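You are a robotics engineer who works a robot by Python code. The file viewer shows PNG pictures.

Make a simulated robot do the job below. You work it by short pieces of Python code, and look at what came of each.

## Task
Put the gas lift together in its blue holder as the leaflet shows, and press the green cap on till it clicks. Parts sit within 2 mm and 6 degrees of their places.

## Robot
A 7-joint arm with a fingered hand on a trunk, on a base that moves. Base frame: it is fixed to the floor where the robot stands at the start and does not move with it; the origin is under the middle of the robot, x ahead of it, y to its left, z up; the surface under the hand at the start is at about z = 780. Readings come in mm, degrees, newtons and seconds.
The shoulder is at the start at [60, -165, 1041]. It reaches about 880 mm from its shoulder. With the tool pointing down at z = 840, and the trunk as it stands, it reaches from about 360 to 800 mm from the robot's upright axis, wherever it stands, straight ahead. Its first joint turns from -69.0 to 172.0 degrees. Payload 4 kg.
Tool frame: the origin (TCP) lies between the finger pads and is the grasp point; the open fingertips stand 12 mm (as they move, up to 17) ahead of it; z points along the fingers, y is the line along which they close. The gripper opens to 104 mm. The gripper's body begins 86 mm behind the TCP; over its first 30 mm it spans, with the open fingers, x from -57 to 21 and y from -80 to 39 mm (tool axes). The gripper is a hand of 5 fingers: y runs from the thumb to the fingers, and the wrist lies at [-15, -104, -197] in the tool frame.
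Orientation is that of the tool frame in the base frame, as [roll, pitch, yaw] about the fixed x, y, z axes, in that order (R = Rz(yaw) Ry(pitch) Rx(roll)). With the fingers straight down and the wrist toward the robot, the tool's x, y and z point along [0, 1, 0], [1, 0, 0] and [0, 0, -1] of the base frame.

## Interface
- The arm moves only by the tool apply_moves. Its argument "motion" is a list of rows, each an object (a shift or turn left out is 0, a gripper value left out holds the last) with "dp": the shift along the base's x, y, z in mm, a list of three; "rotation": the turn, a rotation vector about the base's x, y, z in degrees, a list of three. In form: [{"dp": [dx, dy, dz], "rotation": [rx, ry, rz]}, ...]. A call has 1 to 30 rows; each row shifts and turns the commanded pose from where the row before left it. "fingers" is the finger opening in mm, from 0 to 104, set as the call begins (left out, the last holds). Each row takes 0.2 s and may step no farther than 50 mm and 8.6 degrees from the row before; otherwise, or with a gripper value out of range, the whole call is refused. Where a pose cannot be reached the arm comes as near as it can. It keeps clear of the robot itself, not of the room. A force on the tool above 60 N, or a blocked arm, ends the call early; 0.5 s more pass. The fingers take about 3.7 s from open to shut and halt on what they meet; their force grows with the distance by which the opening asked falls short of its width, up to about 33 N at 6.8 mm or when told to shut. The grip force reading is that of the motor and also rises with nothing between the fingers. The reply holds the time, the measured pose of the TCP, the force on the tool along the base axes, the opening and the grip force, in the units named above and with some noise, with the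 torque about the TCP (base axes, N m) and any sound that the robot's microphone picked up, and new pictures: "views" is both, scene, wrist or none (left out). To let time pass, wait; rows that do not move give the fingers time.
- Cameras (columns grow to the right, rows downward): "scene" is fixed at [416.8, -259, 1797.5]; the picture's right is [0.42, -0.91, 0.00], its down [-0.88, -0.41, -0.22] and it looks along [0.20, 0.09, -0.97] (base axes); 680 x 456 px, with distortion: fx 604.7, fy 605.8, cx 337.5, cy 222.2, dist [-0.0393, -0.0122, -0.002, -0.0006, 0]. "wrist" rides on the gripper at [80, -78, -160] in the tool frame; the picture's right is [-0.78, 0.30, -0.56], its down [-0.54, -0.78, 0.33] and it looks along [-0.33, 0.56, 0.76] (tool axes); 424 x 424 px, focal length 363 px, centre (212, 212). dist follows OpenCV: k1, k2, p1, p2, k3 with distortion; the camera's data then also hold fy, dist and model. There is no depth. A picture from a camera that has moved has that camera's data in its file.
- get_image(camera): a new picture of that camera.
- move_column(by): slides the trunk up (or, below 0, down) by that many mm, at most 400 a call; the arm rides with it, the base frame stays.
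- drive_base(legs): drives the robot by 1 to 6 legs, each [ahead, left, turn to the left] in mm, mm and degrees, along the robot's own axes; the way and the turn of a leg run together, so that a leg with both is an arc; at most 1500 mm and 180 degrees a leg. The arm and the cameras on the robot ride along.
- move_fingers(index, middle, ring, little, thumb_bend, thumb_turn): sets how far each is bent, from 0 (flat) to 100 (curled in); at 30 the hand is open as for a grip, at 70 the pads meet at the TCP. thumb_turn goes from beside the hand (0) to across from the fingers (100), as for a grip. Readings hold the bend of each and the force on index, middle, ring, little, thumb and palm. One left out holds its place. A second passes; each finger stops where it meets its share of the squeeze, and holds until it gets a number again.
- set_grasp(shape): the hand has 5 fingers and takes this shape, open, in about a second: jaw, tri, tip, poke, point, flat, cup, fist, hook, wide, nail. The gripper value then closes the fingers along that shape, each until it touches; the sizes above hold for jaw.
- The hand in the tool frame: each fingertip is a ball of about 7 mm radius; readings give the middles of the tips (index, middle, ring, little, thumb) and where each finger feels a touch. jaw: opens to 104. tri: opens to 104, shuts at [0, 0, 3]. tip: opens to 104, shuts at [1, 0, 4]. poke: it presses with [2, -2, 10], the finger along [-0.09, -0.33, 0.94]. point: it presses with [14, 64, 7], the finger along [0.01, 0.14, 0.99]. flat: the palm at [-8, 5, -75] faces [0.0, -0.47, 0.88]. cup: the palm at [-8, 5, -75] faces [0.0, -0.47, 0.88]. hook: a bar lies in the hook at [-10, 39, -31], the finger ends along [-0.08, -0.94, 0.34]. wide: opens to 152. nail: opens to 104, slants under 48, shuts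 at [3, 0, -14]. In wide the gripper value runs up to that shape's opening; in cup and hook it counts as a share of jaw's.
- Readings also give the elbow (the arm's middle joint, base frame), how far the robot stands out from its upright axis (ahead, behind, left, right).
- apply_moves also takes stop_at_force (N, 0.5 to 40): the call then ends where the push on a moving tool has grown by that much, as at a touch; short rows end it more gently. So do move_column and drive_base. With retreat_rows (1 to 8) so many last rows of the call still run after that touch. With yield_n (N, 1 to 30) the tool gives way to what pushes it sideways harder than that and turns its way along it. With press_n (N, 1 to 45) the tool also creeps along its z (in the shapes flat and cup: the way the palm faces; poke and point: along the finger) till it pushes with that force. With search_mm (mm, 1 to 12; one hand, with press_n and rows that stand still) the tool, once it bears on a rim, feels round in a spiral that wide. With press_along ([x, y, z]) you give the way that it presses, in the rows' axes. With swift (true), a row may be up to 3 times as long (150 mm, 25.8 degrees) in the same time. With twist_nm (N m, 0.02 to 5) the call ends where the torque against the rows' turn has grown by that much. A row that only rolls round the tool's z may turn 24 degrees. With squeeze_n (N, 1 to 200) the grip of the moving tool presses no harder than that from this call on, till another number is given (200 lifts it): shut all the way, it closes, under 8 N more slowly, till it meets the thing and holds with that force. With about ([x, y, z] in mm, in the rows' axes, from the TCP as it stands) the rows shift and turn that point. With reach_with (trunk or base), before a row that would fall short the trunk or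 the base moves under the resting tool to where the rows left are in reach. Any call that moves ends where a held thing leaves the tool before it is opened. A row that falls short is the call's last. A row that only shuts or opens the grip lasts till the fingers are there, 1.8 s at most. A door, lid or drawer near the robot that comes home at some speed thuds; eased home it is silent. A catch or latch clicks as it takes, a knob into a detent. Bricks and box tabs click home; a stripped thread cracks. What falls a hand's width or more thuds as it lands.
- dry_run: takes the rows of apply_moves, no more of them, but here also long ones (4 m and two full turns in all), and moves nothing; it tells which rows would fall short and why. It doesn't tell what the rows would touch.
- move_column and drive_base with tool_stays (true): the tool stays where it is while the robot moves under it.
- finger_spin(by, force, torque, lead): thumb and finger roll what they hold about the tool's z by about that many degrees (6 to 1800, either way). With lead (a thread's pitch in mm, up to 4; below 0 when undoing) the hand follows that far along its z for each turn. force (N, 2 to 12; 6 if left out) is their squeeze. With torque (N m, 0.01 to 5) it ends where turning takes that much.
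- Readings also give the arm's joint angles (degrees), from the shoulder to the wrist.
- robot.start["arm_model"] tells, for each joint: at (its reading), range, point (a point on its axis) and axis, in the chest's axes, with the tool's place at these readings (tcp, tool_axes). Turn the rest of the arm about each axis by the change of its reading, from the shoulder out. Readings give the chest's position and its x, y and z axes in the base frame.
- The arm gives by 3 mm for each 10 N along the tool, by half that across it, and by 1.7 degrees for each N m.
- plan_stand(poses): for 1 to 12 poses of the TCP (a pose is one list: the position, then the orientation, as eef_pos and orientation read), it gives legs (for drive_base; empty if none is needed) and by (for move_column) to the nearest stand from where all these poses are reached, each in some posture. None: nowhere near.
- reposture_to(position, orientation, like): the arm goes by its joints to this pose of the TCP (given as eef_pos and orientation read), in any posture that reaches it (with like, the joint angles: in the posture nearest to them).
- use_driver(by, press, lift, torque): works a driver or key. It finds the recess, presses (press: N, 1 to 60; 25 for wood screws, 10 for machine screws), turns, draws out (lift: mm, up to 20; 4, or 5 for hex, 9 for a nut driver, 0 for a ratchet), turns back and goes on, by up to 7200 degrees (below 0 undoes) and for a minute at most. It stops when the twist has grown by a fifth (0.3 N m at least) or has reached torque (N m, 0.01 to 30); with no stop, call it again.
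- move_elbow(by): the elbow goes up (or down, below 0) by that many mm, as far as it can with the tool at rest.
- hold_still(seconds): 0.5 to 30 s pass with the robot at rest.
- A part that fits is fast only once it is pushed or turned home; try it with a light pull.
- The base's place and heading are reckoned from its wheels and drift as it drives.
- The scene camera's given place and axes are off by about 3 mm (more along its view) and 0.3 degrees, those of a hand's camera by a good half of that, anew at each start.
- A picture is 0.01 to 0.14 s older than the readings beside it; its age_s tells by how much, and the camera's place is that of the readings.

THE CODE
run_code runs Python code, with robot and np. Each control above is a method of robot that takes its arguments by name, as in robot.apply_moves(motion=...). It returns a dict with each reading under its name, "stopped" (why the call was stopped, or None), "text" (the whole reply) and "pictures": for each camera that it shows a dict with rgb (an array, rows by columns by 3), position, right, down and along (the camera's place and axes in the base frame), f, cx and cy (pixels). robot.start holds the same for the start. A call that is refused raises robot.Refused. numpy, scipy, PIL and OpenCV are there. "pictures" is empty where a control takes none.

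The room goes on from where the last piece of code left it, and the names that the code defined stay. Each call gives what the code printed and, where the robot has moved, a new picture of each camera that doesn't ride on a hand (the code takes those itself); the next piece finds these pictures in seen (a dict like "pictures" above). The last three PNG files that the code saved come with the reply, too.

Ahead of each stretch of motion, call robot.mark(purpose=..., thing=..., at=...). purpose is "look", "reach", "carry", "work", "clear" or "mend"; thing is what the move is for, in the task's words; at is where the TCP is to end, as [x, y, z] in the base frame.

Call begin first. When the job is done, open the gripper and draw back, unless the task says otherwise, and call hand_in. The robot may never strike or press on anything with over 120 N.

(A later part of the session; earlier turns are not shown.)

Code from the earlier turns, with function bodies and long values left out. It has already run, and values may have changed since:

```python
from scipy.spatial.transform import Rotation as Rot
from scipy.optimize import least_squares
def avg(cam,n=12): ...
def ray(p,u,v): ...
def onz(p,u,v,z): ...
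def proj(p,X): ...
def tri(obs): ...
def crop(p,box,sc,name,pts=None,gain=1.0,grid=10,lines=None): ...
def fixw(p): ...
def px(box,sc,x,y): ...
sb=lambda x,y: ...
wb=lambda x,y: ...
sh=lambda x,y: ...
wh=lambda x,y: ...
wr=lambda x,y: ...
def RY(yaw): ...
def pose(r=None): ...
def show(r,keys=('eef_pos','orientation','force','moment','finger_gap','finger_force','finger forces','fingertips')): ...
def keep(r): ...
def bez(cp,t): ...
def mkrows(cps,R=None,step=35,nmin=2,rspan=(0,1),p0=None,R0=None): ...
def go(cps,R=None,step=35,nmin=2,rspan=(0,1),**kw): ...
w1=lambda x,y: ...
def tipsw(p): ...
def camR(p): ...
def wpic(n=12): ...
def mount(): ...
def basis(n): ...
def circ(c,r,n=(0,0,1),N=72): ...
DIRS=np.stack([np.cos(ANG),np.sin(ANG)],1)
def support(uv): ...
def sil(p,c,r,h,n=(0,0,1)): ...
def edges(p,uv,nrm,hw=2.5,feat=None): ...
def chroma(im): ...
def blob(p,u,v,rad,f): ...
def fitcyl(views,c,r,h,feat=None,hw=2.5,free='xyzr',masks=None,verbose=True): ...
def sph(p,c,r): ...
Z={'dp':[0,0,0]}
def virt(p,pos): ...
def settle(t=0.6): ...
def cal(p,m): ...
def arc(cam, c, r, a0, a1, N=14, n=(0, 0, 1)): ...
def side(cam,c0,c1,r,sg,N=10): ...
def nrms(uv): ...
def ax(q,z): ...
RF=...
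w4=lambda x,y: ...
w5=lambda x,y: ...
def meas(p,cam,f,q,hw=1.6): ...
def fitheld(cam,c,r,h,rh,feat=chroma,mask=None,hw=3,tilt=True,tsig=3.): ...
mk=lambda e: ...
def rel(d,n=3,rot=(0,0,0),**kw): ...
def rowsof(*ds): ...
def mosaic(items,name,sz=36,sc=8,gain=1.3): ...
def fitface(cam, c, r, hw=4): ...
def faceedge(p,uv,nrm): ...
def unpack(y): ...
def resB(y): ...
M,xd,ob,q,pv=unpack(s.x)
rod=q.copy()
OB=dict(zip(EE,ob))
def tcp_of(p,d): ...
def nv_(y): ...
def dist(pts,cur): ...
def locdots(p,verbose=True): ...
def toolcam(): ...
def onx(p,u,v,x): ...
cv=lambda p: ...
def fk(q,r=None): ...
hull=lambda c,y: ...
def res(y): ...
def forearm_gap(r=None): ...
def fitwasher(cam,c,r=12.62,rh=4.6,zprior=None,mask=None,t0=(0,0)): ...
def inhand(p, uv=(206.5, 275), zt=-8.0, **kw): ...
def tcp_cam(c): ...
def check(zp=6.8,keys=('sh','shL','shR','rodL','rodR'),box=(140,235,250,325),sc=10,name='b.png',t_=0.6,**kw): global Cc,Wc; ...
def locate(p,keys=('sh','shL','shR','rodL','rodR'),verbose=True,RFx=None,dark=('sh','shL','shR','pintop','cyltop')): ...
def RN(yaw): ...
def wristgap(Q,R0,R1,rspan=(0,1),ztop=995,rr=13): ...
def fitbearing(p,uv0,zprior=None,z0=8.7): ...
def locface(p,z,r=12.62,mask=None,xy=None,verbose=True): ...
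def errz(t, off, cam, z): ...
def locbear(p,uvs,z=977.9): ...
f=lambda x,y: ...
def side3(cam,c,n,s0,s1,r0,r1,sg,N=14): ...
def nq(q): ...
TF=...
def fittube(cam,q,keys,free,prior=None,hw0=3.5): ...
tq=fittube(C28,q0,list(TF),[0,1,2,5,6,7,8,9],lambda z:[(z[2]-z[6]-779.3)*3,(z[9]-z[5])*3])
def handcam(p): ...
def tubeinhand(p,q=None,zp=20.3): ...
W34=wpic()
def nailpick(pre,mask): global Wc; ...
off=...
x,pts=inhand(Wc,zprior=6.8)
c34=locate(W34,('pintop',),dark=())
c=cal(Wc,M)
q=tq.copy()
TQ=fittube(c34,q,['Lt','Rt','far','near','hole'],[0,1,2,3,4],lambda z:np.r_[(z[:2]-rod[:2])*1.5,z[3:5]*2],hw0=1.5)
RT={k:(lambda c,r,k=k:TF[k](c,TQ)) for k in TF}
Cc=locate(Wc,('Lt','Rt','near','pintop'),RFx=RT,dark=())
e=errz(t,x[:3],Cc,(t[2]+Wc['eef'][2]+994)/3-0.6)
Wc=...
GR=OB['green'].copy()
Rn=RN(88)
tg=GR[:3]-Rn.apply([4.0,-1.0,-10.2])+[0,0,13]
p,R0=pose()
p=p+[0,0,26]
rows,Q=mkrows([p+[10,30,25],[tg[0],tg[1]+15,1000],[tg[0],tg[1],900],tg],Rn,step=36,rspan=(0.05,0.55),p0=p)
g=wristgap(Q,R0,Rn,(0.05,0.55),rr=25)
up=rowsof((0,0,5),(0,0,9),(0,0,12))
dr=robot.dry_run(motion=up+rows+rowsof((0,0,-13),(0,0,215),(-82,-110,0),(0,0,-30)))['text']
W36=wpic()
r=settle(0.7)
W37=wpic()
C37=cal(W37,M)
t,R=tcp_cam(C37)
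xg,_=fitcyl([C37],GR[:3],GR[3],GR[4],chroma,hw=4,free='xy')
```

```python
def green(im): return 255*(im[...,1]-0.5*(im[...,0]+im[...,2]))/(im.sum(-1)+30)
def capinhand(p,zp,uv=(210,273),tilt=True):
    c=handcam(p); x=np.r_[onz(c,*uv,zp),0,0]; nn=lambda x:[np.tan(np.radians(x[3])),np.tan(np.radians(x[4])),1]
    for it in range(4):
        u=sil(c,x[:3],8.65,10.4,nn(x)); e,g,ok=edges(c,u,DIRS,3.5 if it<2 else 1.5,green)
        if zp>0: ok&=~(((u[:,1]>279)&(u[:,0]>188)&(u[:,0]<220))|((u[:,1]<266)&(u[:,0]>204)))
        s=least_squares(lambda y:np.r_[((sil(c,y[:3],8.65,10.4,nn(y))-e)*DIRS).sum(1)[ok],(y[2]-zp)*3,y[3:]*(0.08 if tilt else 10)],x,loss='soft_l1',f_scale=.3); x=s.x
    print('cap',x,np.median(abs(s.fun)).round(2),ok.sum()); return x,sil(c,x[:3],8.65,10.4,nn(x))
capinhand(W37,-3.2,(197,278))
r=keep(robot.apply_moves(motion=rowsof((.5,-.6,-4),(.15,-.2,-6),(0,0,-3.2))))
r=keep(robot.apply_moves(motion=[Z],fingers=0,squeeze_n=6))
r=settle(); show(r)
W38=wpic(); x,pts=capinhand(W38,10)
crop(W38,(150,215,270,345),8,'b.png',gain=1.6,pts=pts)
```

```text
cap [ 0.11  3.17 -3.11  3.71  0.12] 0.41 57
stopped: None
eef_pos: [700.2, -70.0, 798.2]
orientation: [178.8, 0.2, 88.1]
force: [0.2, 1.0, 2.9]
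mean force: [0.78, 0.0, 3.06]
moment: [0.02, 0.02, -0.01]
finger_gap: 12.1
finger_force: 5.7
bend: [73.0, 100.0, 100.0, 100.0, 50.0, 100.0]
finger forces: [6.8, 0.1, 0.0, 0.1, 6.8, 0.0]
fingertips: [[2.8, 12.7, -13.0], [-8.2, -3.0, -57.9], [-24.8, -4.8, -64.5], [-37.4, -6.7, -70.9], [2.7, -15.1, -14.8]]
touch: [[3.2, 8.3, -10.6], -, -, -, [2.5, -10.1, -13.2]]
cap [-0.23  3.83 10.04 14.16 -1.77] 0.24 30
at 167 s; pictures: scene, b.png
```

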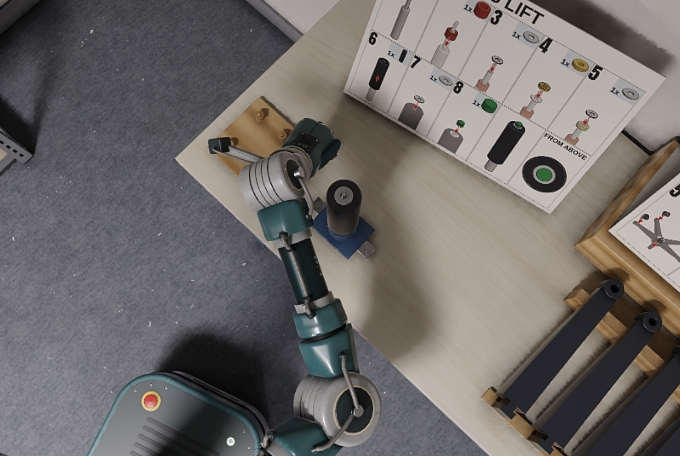

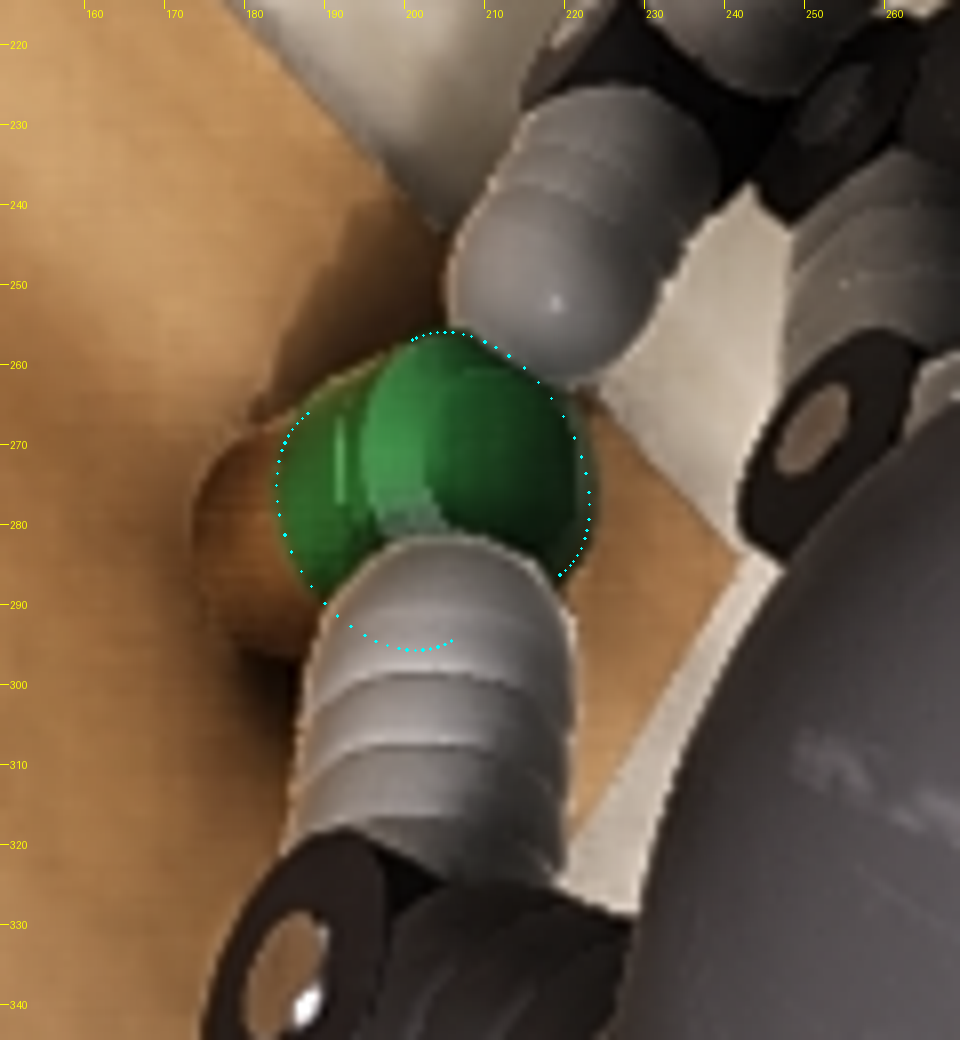

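```python
robot.mark(purpose='carry',thing='green cap',at=[617,-180,987])
r=keep(robot.apply_moves(motion=rowsof((0,0,4),(0,0,8),(0,0,8),(0,0,8)))); show(r)
W39=wpic()
# q: centre of the bottom, tilts, r, z1, r1, z2, r2
CF={'bot':lambda c,q:arc(c,q[:3],q[5],-60,40,14,nq(q)),'ring':lambda c,q:arc(c,q[:3]+q[6]*nq(q),q[7],-70,20,14,nq(q)),
    'flat':lambda c,q:arc(c,q[:3]+q[8]*nq(q),q[9],-60,30,10,nq(q)),'far':lambda c,q:arc(c,q[:3]+q[6]*nq(q),q[10],150,205,8,nq(q)),
    'side':lambda c,q:side3(c,q[:3],nq(q),-1,-9,q[5],q[5],-1,6)}
c=handcam(W37); b=onz(c,195.5,278,-3.2)-[0,0,10.4]
cq=np.r_[b,0,0,8.7,10.4,8.3,12.6,6,8.6]
its=[(W37,(195,278),np.concatenate([f(c,cq) for f in CF.values()]))]
for p in (W38,W39): its.append((p,(205,274),None))
mosaic(its,'a.png',sz=28,sc=9,gain=1.8)
```

```text
stopped: None
eef_pos: [700.8, -72.2, 825.5]
orientation: [178.7, 0.2, 88.2]
force: [0.2, -0.6, -0.7]
moment: [0.02, 0.02, 0.02]
finger_gap: 11.5
finger_force: 5.0
bend: [74.0, 100.0, 100.0, 100.0, 50.0, 100.0]
finger forces: [4.6, 0.1, 0.1, 0.1, 8.3, 0.0]
fingertips: [[2.9, 12.1, -14.8], [-8.2, -3.0, -57.9], [-24.8, -4.8, -64.5], [-36.7, -5.7, -70.4], [1.6, -14.6, -14.7]]
touch: [[3.3, 7.5, -10.6], -, -, -, [2.9, -10.8, -9.6]]
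joints allow a turn about the tool's z of: [90.0, -90.0]
at 168 s; pictures: scene, a.png
```

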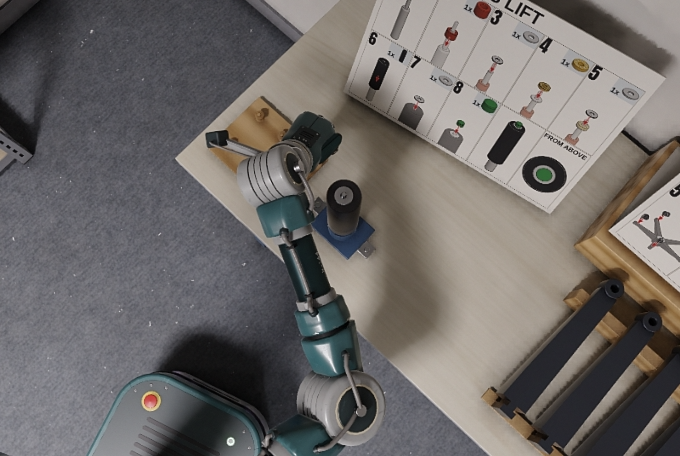

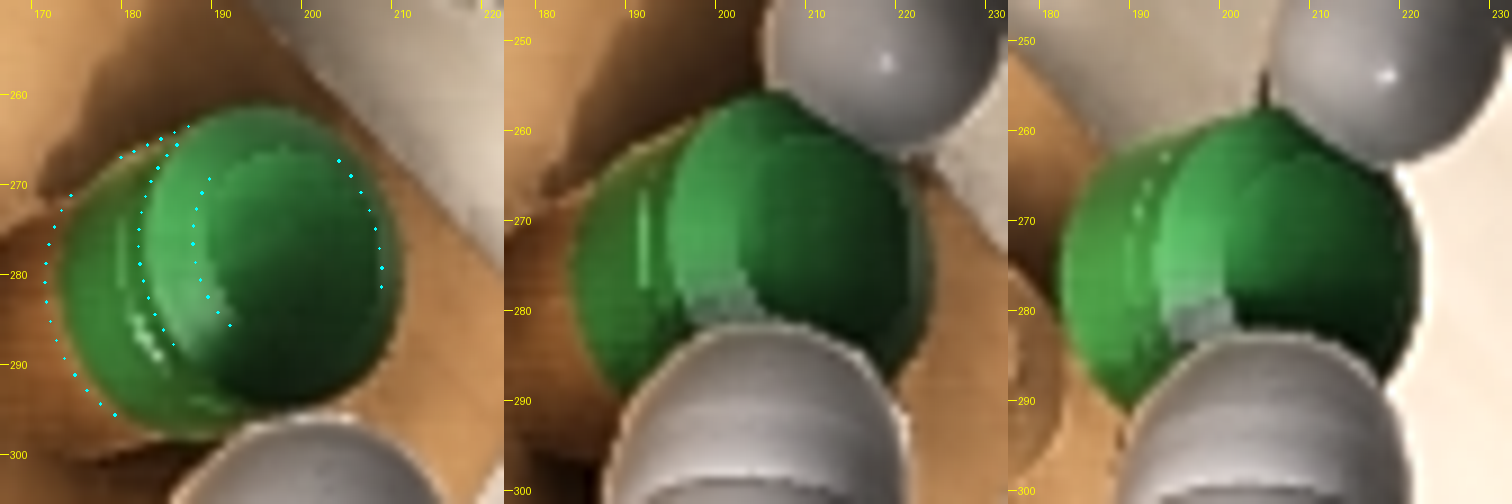

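```python
CF['top']=lambda c,q:arc(c,q[:3]+q[6]*nq(q),q[10],-100,-80,4,nq(q))
CF['flat2']=lambda c,q:arc(c,q[:3]+q[8]*nq(q),q[9],-130,-70,6,nq(q))
CF2={'ringall':lambda c,q:arc(c,q[:3]+q[6]*nq(q),q[7],20,70,8,nq(q)),'farall':lambda c,q:arc(c,q[:3]+q[6]*nq(q),q[10],110,270,18,nq(q)),'botall':lambda c,q:arc(c,q[:3],q[5],40,75,5,nq(q))}
def fitcap(cam,q,free,F,prior=None,hw0=2.8):
    q=np.array(q,float)
    for it in range(5):
        mm=[]
        for k,f in F.items():
            uv=f(cam,q); n=nrms(uv); e,g,ok=edges(cam,uv,n,hw0 if it<2 else 1.3,green if k in('bot','botall') else None); mm.append((k,e,n,ok&(g>3)))
        def res(y):
            z=q.copy(); z[free]=y; o=np.concatenate([((F[k](cam,z)-e)*n).sum(1)[ok] for k,e,n,ok in mm]); o=o/(1+(o/0.4)**2)**0.3
            return o if prior is None else np.r_[o,prior(z)]
        s=least_squares(res,q[free]); q[free]=s.x
    print('cap',q,np.median(abs(s.fun)).round(2)); return q
cq[:2]+=[.6,-.6]
CQ=fitcap(c,cq,[0,1,5,6,7,8,9,10],{**CF,**CF2})
its=[(W37,(195,278),np.concatenate([f(c,CQ) for f in {**CF,**CF2}.values()]))]
def capfit(p,zb,uv,t0=(0,0)):
    c=handcam(p); q=CQ.copy(); q[3:5]=t0; q[:3]=onz(c,*uv,zb+q[6])-q[6]*nq(q)
    q=fitcap(c,q,[0,1,3,4],CF,lambda z:z[3:5]*0.03); return q,np.concatenate([f(c,q) for f in CF.values()])
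for p,zb,uv in ((W38,-0.3,(209.5,272.5)),(W39,-1.2,(208,274))):
    q,pts=capfit(p,zb,uv); its.append((p,(205,274),pts))
mosaic(its,'a.png',sz=28,sc=9,gain=1.8)
```

```text
cap [ -0.08   2.77 -13.6    0.     0.     9.1    9.94   9.11  11.89   6.06   9.04] 0.11
cap [-0.88  3.57 -0.3   0.6  -0.43  9.1   9.94  9.11 11.89  6.06  9.04] 0.12
cap [-1.    4.09 -1.2  -5.6  -3.12  9.1   9.94  9.11 11.89  6.06  9.04] 0.19
at 168 s; pictures: a.png
```

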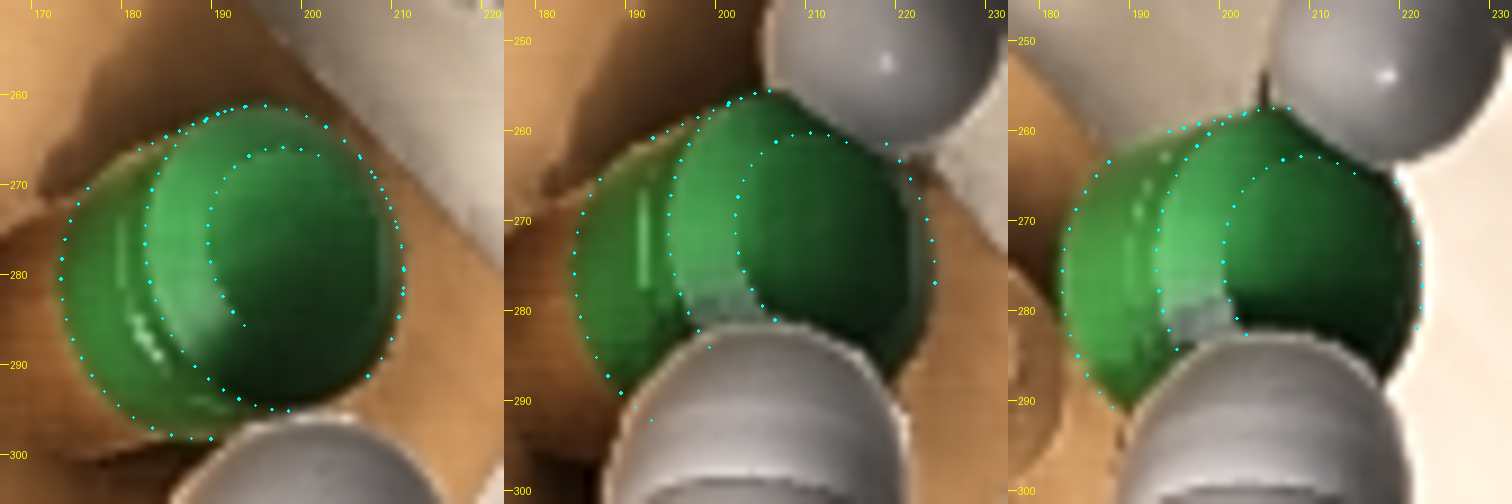

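```python
r=settle(0.5); show(r)
W40=wpic(); q,pts=capfit(W40,-1.2,(208,274),(-5,-3))
mosaic([(W39,(205,274),None),(W40,(205,274),pts)],'a.png',sz=28,sc=9,gain=1.8)
```

```text
stopped: None
eef_pos: [700.8, -72.2, 825.4]
orientation: [178.7, 0.2, 88.2]
force: [0.4, 0.7, 0.1]
mean force: [-0.54, -0.14, 0.27]
moment: [0.01, -0.01, -0.01]
finger_gap: 11.5
finger_force: 5.2
bend: [74.0, 99.0, 100.0, 100.0, 50.0, 100.0]
finger forces: [5.4, 0.0, 0.1, 0.1, 8.3, 0.1]
fingertips: [[2.9, 12.1, -14.8], [-8.1, -3.0, -56.7], [-25.5, -5.5, -63.3], [-36.5, -6.1, -68.2], [1.6, -14.6, -14.7]]
touch: [[3.0, 6.1, -10.1], -, -, -, [2.8, -9.9, -9.5]]
cap [-1.33  4.18 -1.15 -5.99 -2.59  9.1   9.94  9.11 11.89  6.06  9.04] 0.18
at 169 s; pictures: scene, a.png
```

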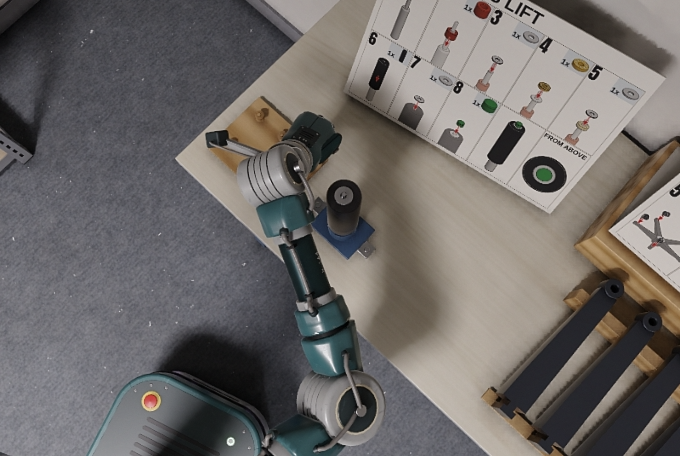

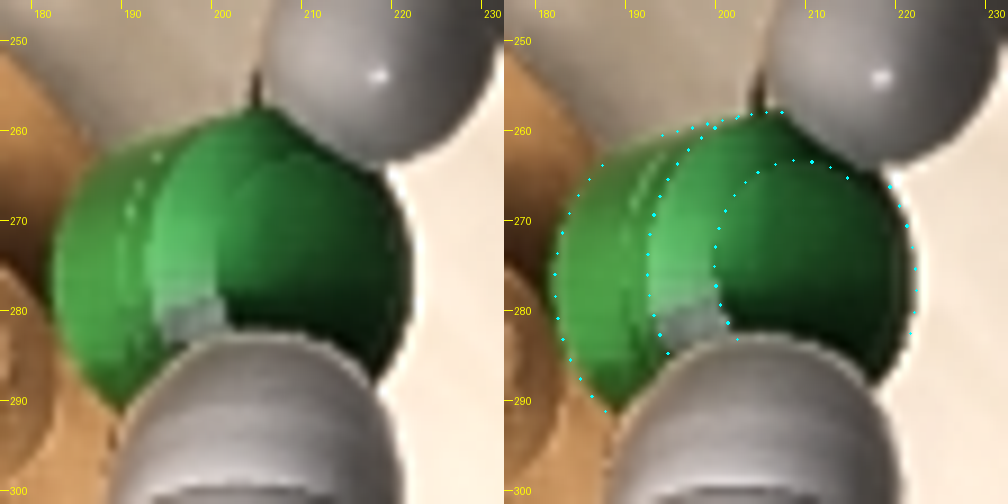

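```python
r=settle(1.0); show(r)
W41=wpic(); q,pts=capfit(W41,-1.2,(207.5,274),(-5,-3))
mosaic([(W40,(205,274),None),(W41,(205,274),pts)],'a.png',sz=28,sc=9,gain=1.8)
```

```text
stopped: None
eef_pos: [700.8, -72.2, 825.3]
orientation: [178.7, 0.2, 88.2]
force: [-0.3, -0.7, 0.4]
mean force: [-0.17, -0.03, 0.04]
moment: [-0.01, 0.0, 0.02]
finger_gap: 11.5
finger_force: 5.5
bend: [74.0, 99.0, 100.0, 100.0, 50.0, 100.0]
finger forces: [5.7, 0.0, 0.0, 0.0, 8.5, 0.0]
fingertips: [[2.7, 11.6, -13.2], [-8.1, -3.0, -56.7], [-25.5, -5.5, -63.3], [-36.5, -6.1, -68.2], [1.6, -14.6, -14.7]]
touch: [[1.7, 6.5, -8.2], -, -, -, [2.9, -11.2, -8.9]]
cap [-1.77  4.32 -1.15 -4.19 -2.5   9.1   9.94  9.11 11.89  6.06  9.04] 0.18
at 170 s; pictures: scene, a.png
```

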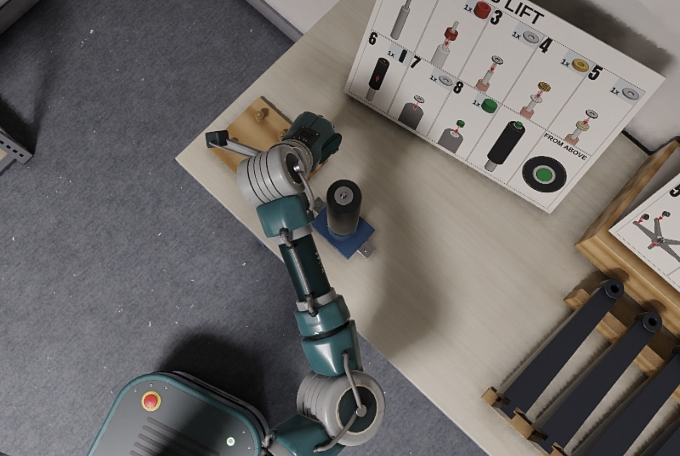

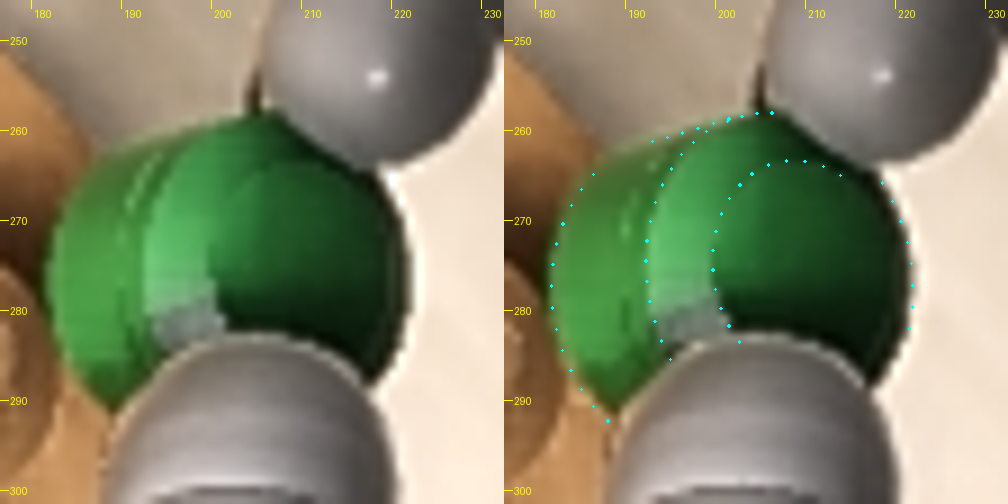

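```python
p,R0=pose(); dR=Rot.from_rotvec([-2.5,3.8,0],degrees=True); Rn=dR*R0
ob_=dR.apply([-1.2,3.8,-2.0]); tg=np.r_[rod[:2]-ob_[:2],1001.5]; print(tg)
rows,Q=mkrows([[p[0],p[1],1000],[p[0]-15,p[1]-15,1045],[tg[0],tg[1],1050],tg],Rn,step=40,rspan=(0.3,0.85)); g=wristgap(Q,R0,Rn,(0.3,0.85),rr=25); print(g)
dr=robot.dry_run(motion=rows+rowsof((0,0,-15)))['text']; print(dr[:100]); assert g.min()>12 and dr.startswith('every')
r=keep(robot.apply_moves(motion=rows)); print(r['stopped'])
r=settle(0.6); show(r)
W42=wpic(); q,pts=capfit(W42,-2.2,(207,274.3),(0,0))
c=cal(W42,M)
crop(W42,(130,225,250,335),9,'b.png',gain=1.7,pts=np.r_[pts,sil(c,ax(rod,986.2),12.62,0)])
```

```text
[ 617.55 -180.13 1001.5 ]
[31. 32. 32. 30. 35. 52. 59. 56. 55. 50. 40. 29.]
every row is in reach
fingertips at the last pose, as now bent (base frame): [[630.0, -176.0, 999.0]
None
stopped: None
eef_pos: [618.3, -180.1, 1001.1]
orientation: [-177.3, 3.0, 88.2]
force: [0.3, 0.4, -0.2]
mean force: [-0.01, -0.11, 0.33]
moment: [-0.02, 0.01, 0.03]
finger_gap: 11.5
finger_force: 5.1
bend: [74.0, 99.0, 100.0, 100.0, 50.0, 100.0]
finger forces: [5.7, 0.1, 0.1, 0.0, 9.6, 0.0]
fingertips: [[2.7, 11.6, -13.2], [-8.1, -3.0, -56.7], [-25.5, -5.5, -63.3], [-36.5, -6.1, -68.2], [1.6, -14.6, -14.7]]
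touch: [[2.1, 6.9, -9.0], -, -, -, [3.4, -9.4, -8.6]]
cap [-0.96  4.19 -2.2  -1.73 -1.56  9.1   9.94  9.11 11.89  6.06  9.04] 0.19
at 173 s; pictures: scene, b.png
```

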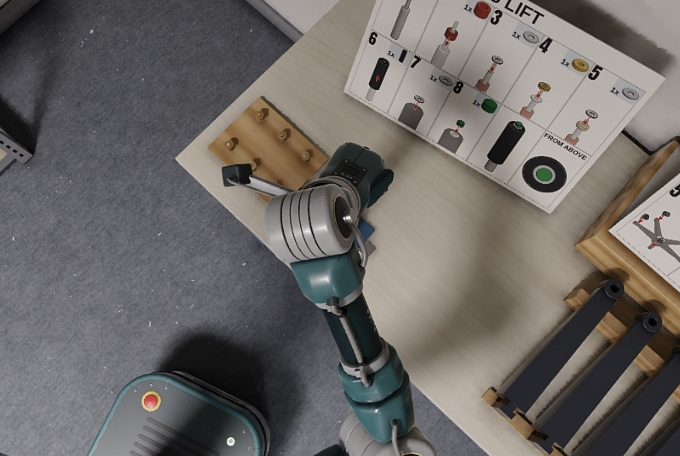

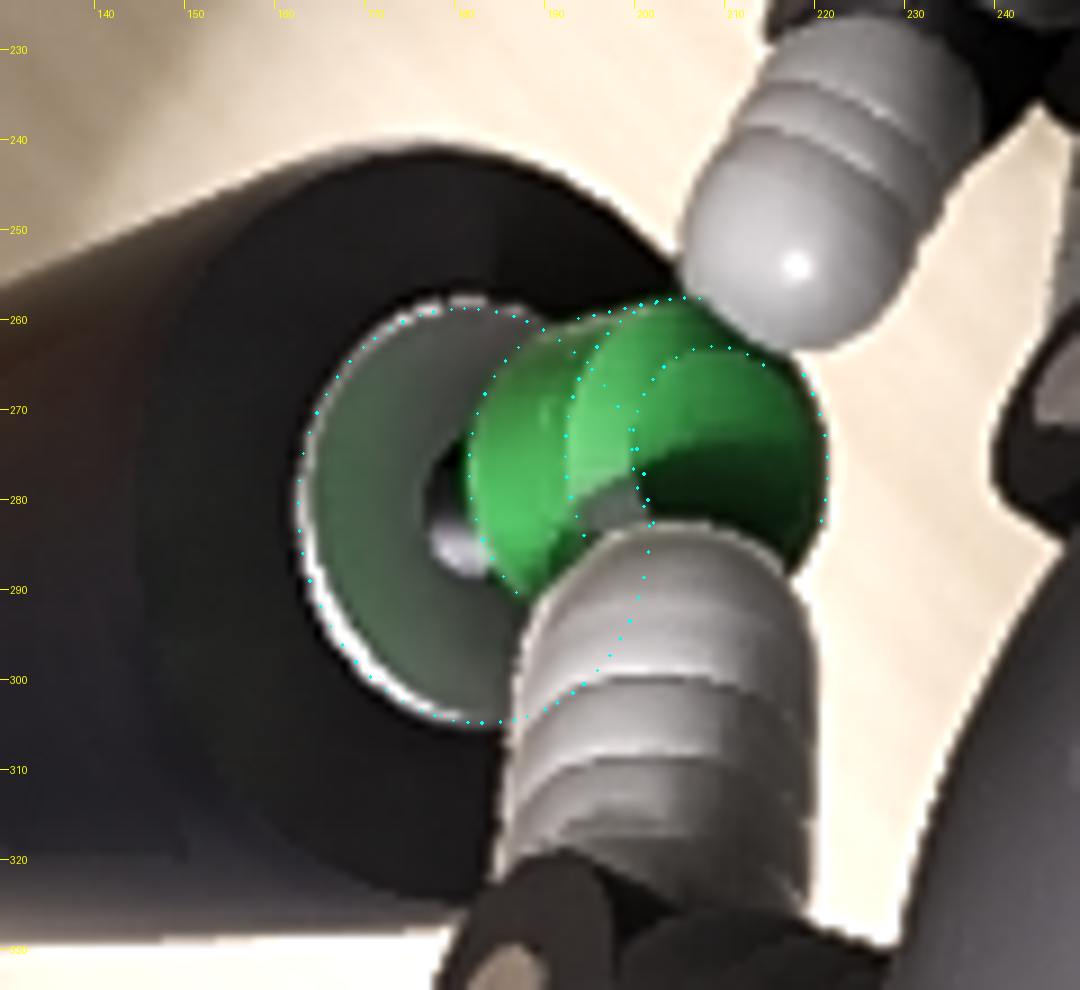

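```python
c36=locface(W36,986.2,mask=lambda e:~((e[:,1]>298)&(e[:,0]>184)))
pt=px((110,225),7,547,398); print('pin top seen at',onz(c36,*pt,rod[2])-rod[:3])
print('cap at nail level, tool',W42['R'].inv().apply(q[:3]+7.5*nq(q)))
Cc=locface(W42,986.2,mask=lambda e:(e[:,0]<185)); t,R=tcp_cam(Cc); e=errz(t,q[:3],Cc,(t[2]+W42['eef'][2]+1001.5)/3-0.6); print(t,e)
mosaic([(W36,(180,284),np.r_[sil(c36,ax(rod,986.2),12.62,0),sil(c36,rod[:3],2.7,0)[::4]]),(W42,(185,280),np.r_[sil(Cc,ax(rod,986.2),12.62,0),sil(Cc,ax(rod,986.2),4,0)[::4]])],'a.png',sz=28,sc=11,gain=1.8)
```

```text
corr [-0.05  0.51  0.5  -0.03 -0.    0.  ] 0.19 52
pin top seen at [ 0.42 -0.71  0.  ]
cap at nail level, tool [ 3.67 -1.57 -5.43]
corr [-0.54  0.19 -0.11 -0.02 -0.05  0.01] 0.2 32
[ 617.37 -180.01 1001.45] [0.5  0.2  4.83]
at 173 s; pictures: a.png
```

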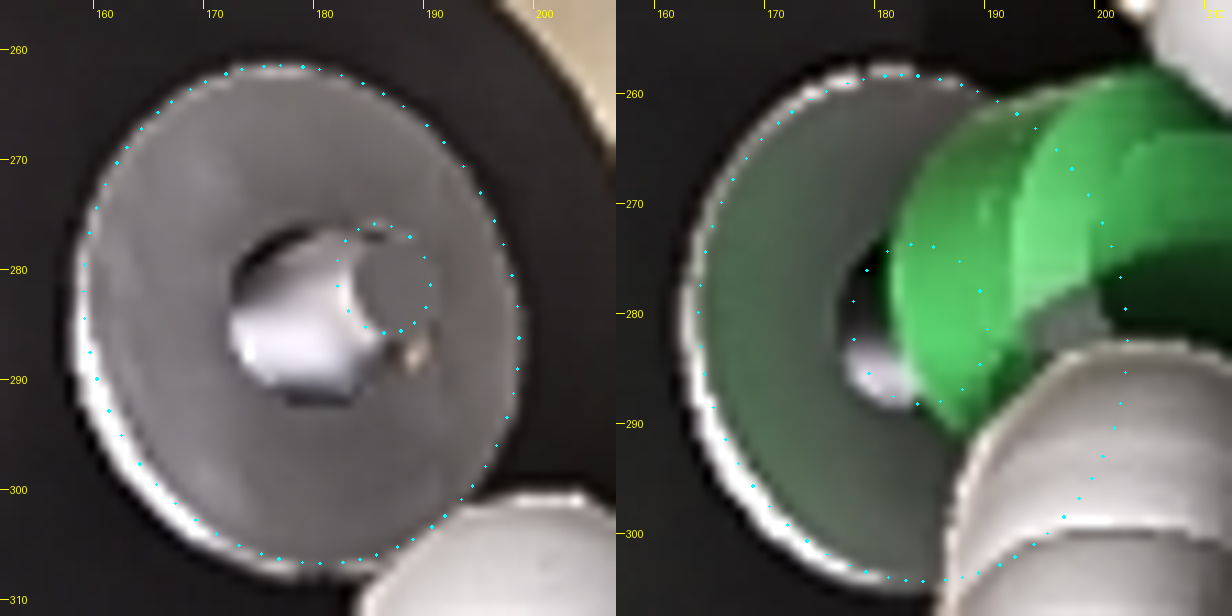

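```python
rows=[{'dp':[-.2,-.35,-1.3],'rotation':[-.7,.75,0]},{'dp':[-.15,-.3,-1.3],'rotation':[-.7,.75,0]}]+rowsof(*[(0,0,-1.1)]*10)
r=keep(robot.apply_moves(motion=rows,stop_at_force=2.5,about=[float(v) for v in q[:3]])); print(r['text'])
r=settle(0.5); show(r)
W43=wpic(); q,pts=capfit(W43,-2.2,(207,274.3),(0,0))
Cc=locface(W43,986.2,mask=lambda e:(e[:,0]<188)); t,R=tcp_cam(Cc); e=errz(t,q[:3],Cc,(t[2]+W43['eef'][2])/2-0.6); print(t,e)
crop(W43,(130,225,250,335),9,'b.png',gain=1.7,pts=np.r_[pts,sil(Cc,ax(rod,986.2),12.62,0)])
```

```text
time: 176.6
eef_pos: [618.1, -178.5, 989.1]
orientation: [-175.9, 4.0, 88.2]
force: [-0.3, -0.1, 0.0]
moment: [-0.01, 0.03, -0.04]
finger_gap: 11.3
finger_force: 5.4
shape: nail
bend: [74.0, 99.0, 100.0, 100.0, 50.0, 100.0]
finger forces: [5.8, 0.0, 0.0, 0.1, 9.3, 0.0]
fingertips: [[2.7, 11.6, -13.2], [-8.1, -3.0, -56.7], [-25.5, -5.5, -63.3], [-36.5, -6.1, -68.2], [1.6, -14.6, -14.7]]
touch: [[1.8, 7.2, -9.2], -, -, -, [3.6, -10.3, -9.8]]
joint angles: [80.7, 37.1, -48.2, 91.6, 53.4, -104.6, 37.0]
elbow: [340.2, -358.5, 1010.1]
joints allow a turn about the tool's z of: [110.0, -110.0]
trunk travel left (down, up): [-537.0, 373.0]
robot x, y, heading: [2.1, -0.1, -0.0]
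stands out: [677.0, 240.0, 240.0, 442.0]
chest position: [2.7, -3.4, 1042.7]
chest axes: [[1.0, 0.0, -0.003], [0.0, 1.0, 0.0026], [0.003, -0.0026, 1.0]]
stopped in row 12: the force on the tool changed by as much as was asked; the commanded pose now lies on the row's line, as far along as the tool got
stopped: None
eef_pos: [618.1, -178.6, 989.1]
orientation: [-176.0, 4.0, 88.2]
force: [-0.3, -0.5, 0.2]
mean force: [-0.02, -0.4, 0.25]
moment: [-0.01, 0.0, -0.03]
finger_gap: 11.3
finger_force: 5.3
bend: [74.0, 99.0, 100.0, 100.0, 50.0, 100.0]
finger forces: [5.6, 0.0, 0.1, 0.0, 9.2, 0.1]
fingertips: [[2.7, 11.6, -13.2], [-8.1, -3.0, -56.7], [-25.5, -5.5, -63.3], [-36.5, -6.1, -68.2], [1.6, -14.6, -14.7]]
touch: [[1.5, 7.7, -9.5], -, -, -, [3.1, -10.0, -8.9]]
cap [-0.71  3.55 -2.2   0.36  0.89  9.1   9.94  9.11 11.89  6.06  9.04] 0.2
corr [ 0.41  0.   -0.11  0.    0.03 -0.  ] 0.11 24
[ 617.35 -180.89  989.56] [ 0.76 -1.41 -7.19]
at 177 s; pictures: scene, b.png
```

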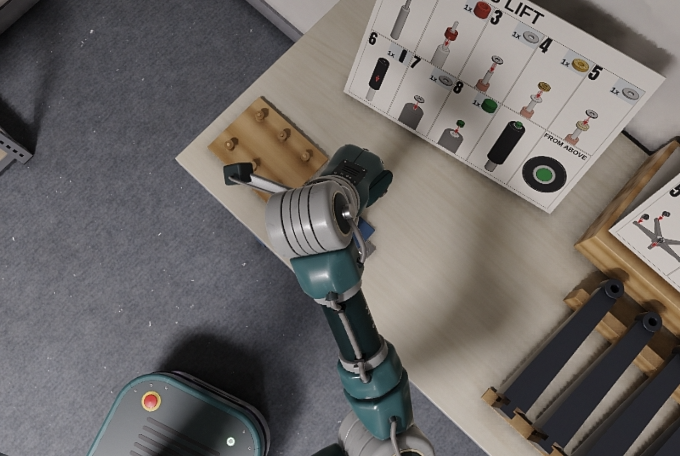

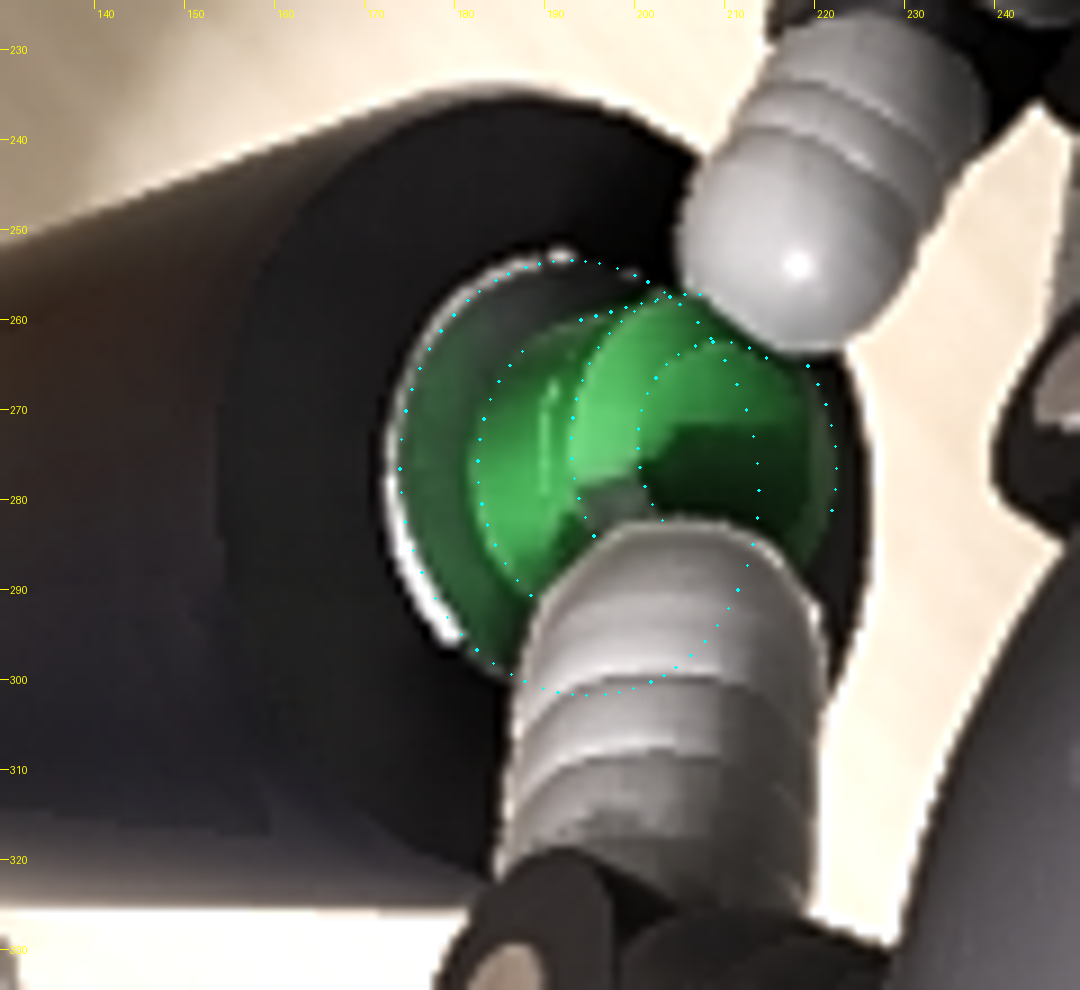

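```python
robot.mark(purpose='work',thing='green cap',at=[618,-179,986])
r=keep(robot.apply_moves(motion=[Z]*8,fingers=0,squeeze_n=18,press_n=22,press_along=[0,0,-1])); print(r['text'])
W44=wpic()
crop(W44,(130,225,250,335),9,'b.png',gain=1.7)
```

```text
time: 179.2
eef_pos: [616.8, -180.0, 985.3]
orientation: [-176.9, 3.7, 88.3]
force: [-3.1, -0.8, 21.3]
mean force: [-1.58, -0.73, 16.57]
moment: [0.08, -0.02, -0.02]
finger_gap: 14.4
finger_force: 17.7
shape: nail
bend: [73.0, 99.0, 100.0, 100.0, 50.0, 100.0]
finger forces: [18.7, 0.0, 0.0, 0.0, 26.6, 0.0]
fingertips: [[4.2, 14.5, -14.2], [-8.1, -3.2, -57.7], [-24.6, -5.9, -64.5], [-36.6, -6.2, -69.9], [1.9, -13.9, -17.2]]
touch: [[2.2, 9.2, -8.4], -, -, -, [4.7, -9.3, -11.8]]
joint angles: [79.5, 37.6, -47.9, 92.3, 52.9, -103.3, 37.1]
elbow: [334.2, -363.2, 1003.7]
joints allow a turn about the tool's z of: [120.0, -110.0]
trunk travel left (down, up): [-537.0, 373.0]
robot x, y, heading: [2.1, -0.1, -0.0]
stands out: [676.0, 240.0, 240.0, 444.0]
chest position: [1.2, -2.3, 1041.4]
chest axes: [[1.0, 0.0, 0.0003], [0.0, 1.0, 0.0021], [-0.0003, -0.0021, 1.0]]
heard: snap
at 179 s; pictures: scene, b.png
```

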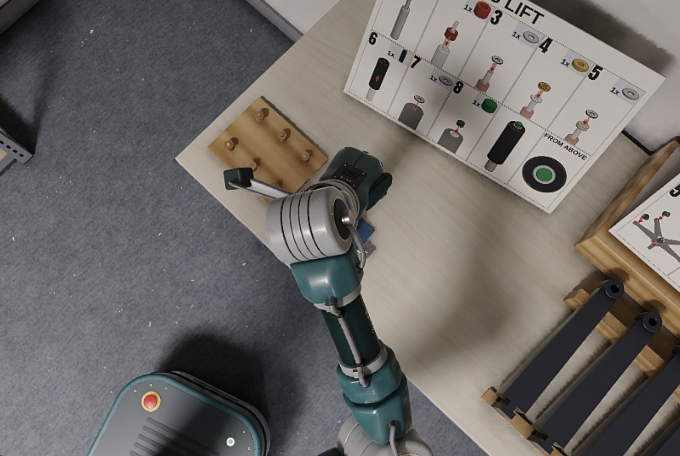

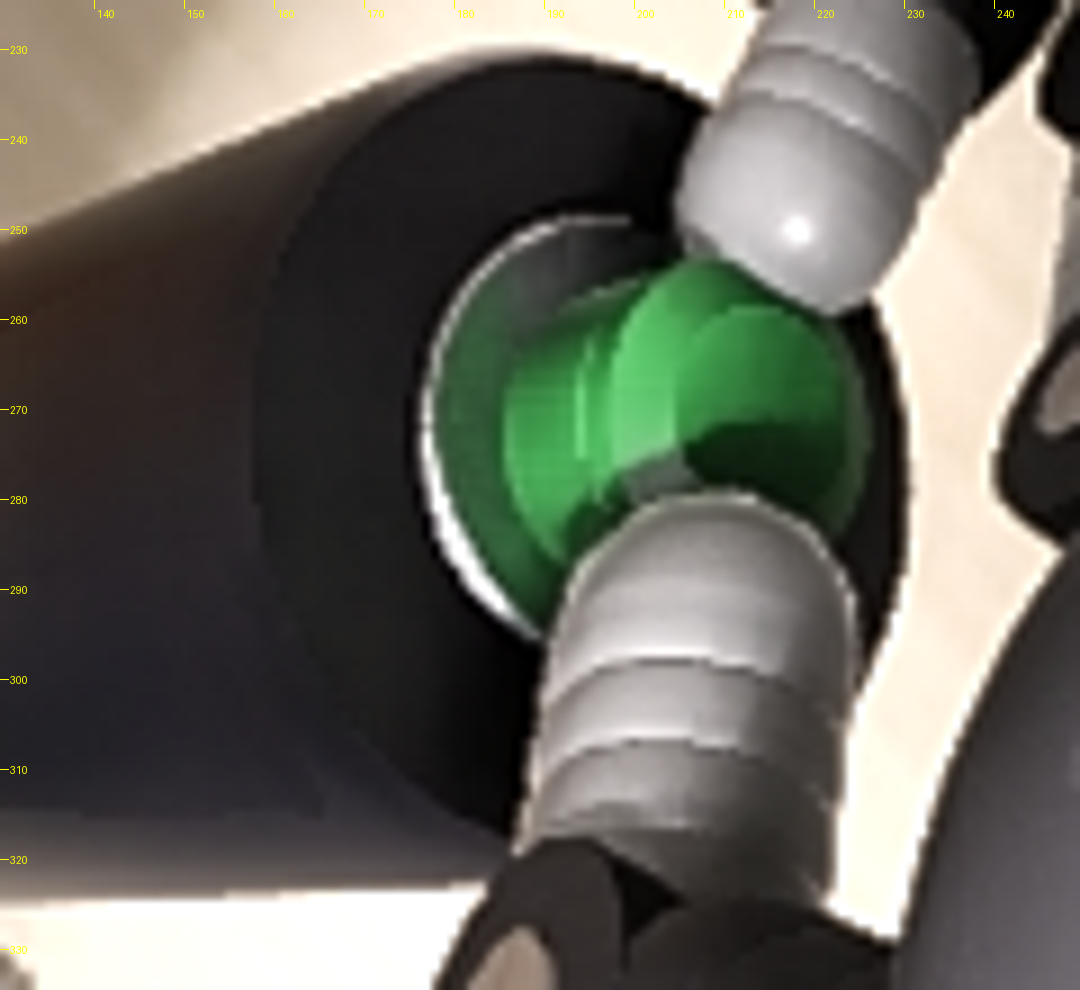

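```python
robot.mark(purpose='work',thing='green cap',at=[618,-179,989])
r=keep(robot.apply_moves(motion=[Z]*8,press_n=3,press_along=[0,0,1])); show(r)
r=settle(0.5); show(r)
W45=wpic()
crop(W45,(130,225,250,335),9,'b.png',gain=1.7)
```

```text
stopped: None
eef_pos: [616.4, -179.1, 990.8]
orientation: [-176.0, 4.1, 88.3]
force: [0.5, 0.0, -2.3]
mean force: [-0.65, -0.06, 0.5]
moment: [0.01, -0.11, 0.0]
finger_gap: 8.9
finger_force: 17.9
bend: [74.0, 100.0, 100.0, 100.0, 50.0, 100.0]
finger forces: [17.0, 0.1, 0.0, 0.1, 22.5, 0.1]
fingertips: [[3.0, 11.1, -13.2], [-8.5, -3.4, -58.1], [-25.1, -4.3, -64.8], [-37.0, -6.9, -69.5], [3.4, -14.9, -13.6]]
touch: [[0.8, 7.1, -7.0], -, -, -, [3.8, -10.7, -6.5]]
joints allow a turn about the tool's z of: [110.0, -110.0]
stopped: None
eef_pos: [616.4, -179.1, 990.8]
orientation: [-176.0, 4.1, 88.3]
force: [0.8, 0.1, -2.0]
mean force: [1.03, -0.02, -2.05]
moment: [-0.01, -0.08, 0.03]
finger_gap: 8.6
finger_force: 18.0
bend: [74.0, 100.0, 100.0, 100.0, 50.0, 100.0]
finger forces: [16.8, 0.0, 0.0, 0.1, 22.9, 0.1]
fingertips: [[3.0, 11.1, -13.2], [-8.5, -3.4, -58.1], [-25.1, -4.3, -64.8], [-37.0, -6.9, -69.5], [3.4, -14.9, -13.6]]
touch: [[1.0, 7.1, -6.5], -, -, -, [2.4, -10.4, -7.1]]
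at 182 s; pictures: scene, b.png
```

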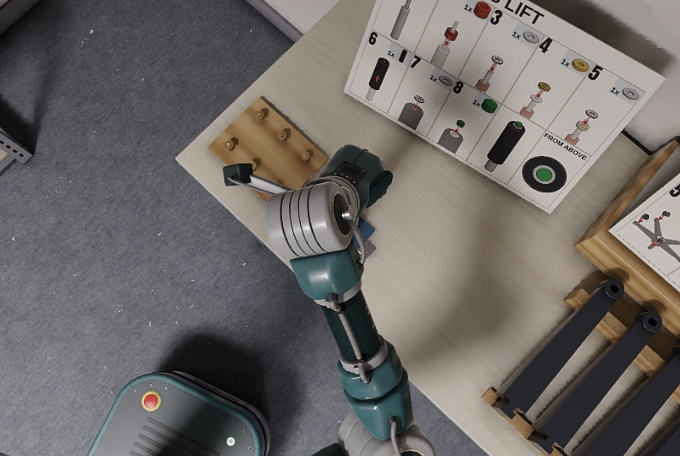

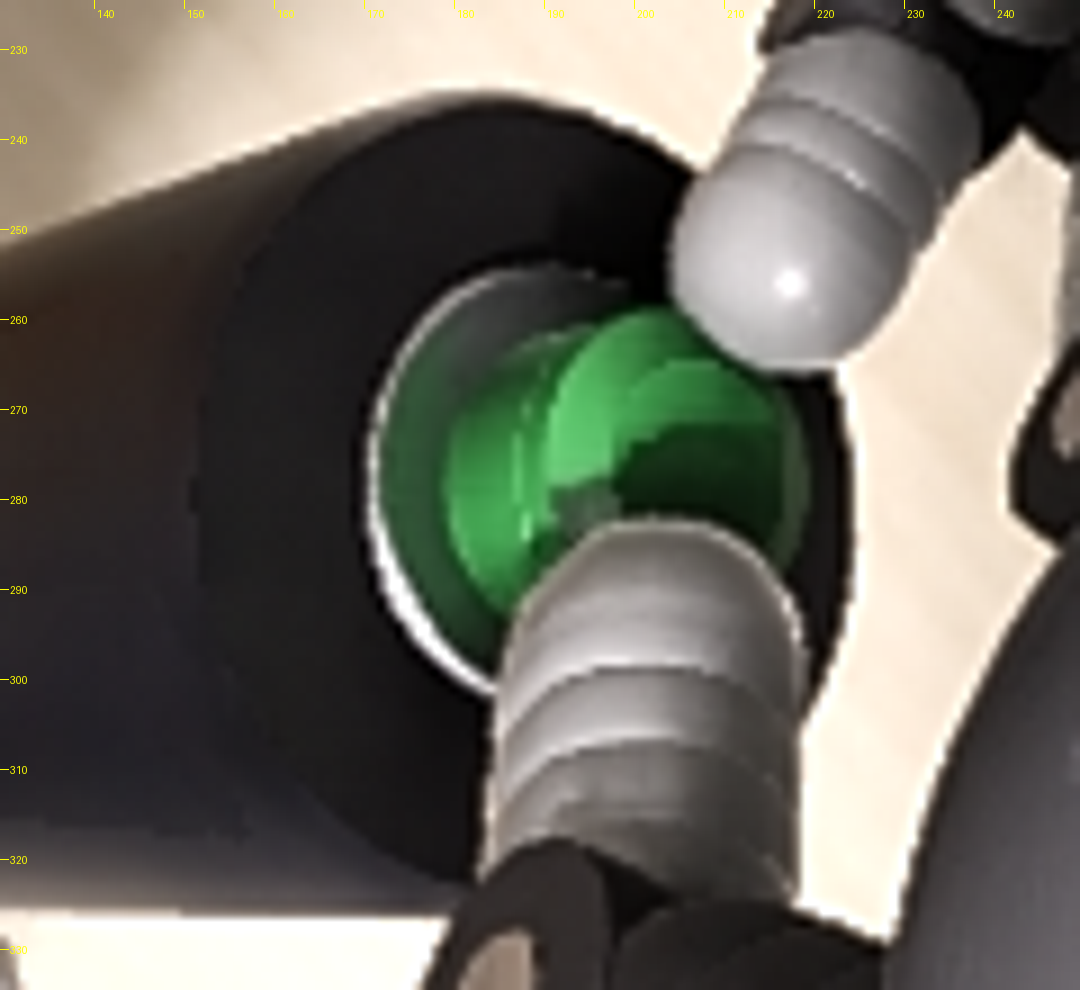

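```python
robot.mark(purpose='clear',thing='green cap',at=[560,-250,1070])
r=keep(robot.apply_moves(motion=[Z],fingers=34)); print(r['finger_gap'],r['finger forces'],r.get('heard'))
r=keep(robot.apply_moves(motion=rowsof((0,0,6),(0,0,13),(0,0,15),(0,0,10)))); print(r.get('heard'))
W46=wpic()
p,R0=pose()
rows,Q=mkrows([p+[-10,-15,30],[560,-250,1070]],None,step=30); print(robot.dry_run(motion=rows)['text'][:60])
r=keep(robot.apply_moves(motion=rows,fingers=80)); show(r)
S3=avg('scene',12)
c=cal(W46,M); u=proj(c,ax(rod,990))[0]
Cc=locface(W46,986.2,mask=lambda e:e[:,0]<u[0]+2)
qq=CQ.copy(); qq[:3]=ax(rod,986.8); qq=fitcap(Cc,qq,[0,1,2,3,4],{**CF,**CF2},lambda z:np.r_[(z[:2]-rod[:2]-[0.1,-.4])*4,z[3:5]*.03])
q2=fittube(Cc,TQ,['Lt','Rt','far','near'],[0,1,2,3,4],lambda z:(z[:2]-rod[:2])*1.5)
crop(W46,(int(u[0])-110,int(u[1])-55,int(u[0])+50,int(u[1])+75),7,'b.png',gain=1.6)
crop(S3,(300,165,390,265),9,'a.png',gain=1.4)
```

```text
34.0 [0.0, 0.0, 0.0, 0.0, 0.1, 0.0] None
None
every row is in reach
fingertips at the last pose, as now be
stopped: None
eef_pos: [560.7, -250.9, 1069.1]
orientation: [-176.0, 4.1, 88.3]
force: [0.1, 0.1, -0.2]
moment: [0.0, 0.04, 0.0]
finger_gap: 78.9
finger_force: 0.0
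bend: [39.0, 93.0, 95.0, 96.0, 39.0, 99.0]
finger forces: [0.0, 0.0, 0.0, 0.0, 0.0, 0.1]
fingertips: [[-0.2, 47.5, 4.8], [-7.4, -4.1, -48.4], [-23.6, -6.9, -55.2], [-36.8, -8.3, -61.7], [-0.4, -48.0, 3.2]]
joints allow a turn about the tool's z of: [110.0, -100.0]
corr [ 0.09 -0.36  0.26  0.05  0.02  0.01] 0.27 37
cap [ 616.27 -176.87  987.     -1.19   -1.24    9.1     9.94    9.11   11.89    6.06    9.04] 0.19
tube [ 616.31 -176.76  983.24    0.25   -0.2    24.62  151.62    4.62   23.32   24.58] 0.19
at 186 s; pictures: scene, b.png, a.png
```

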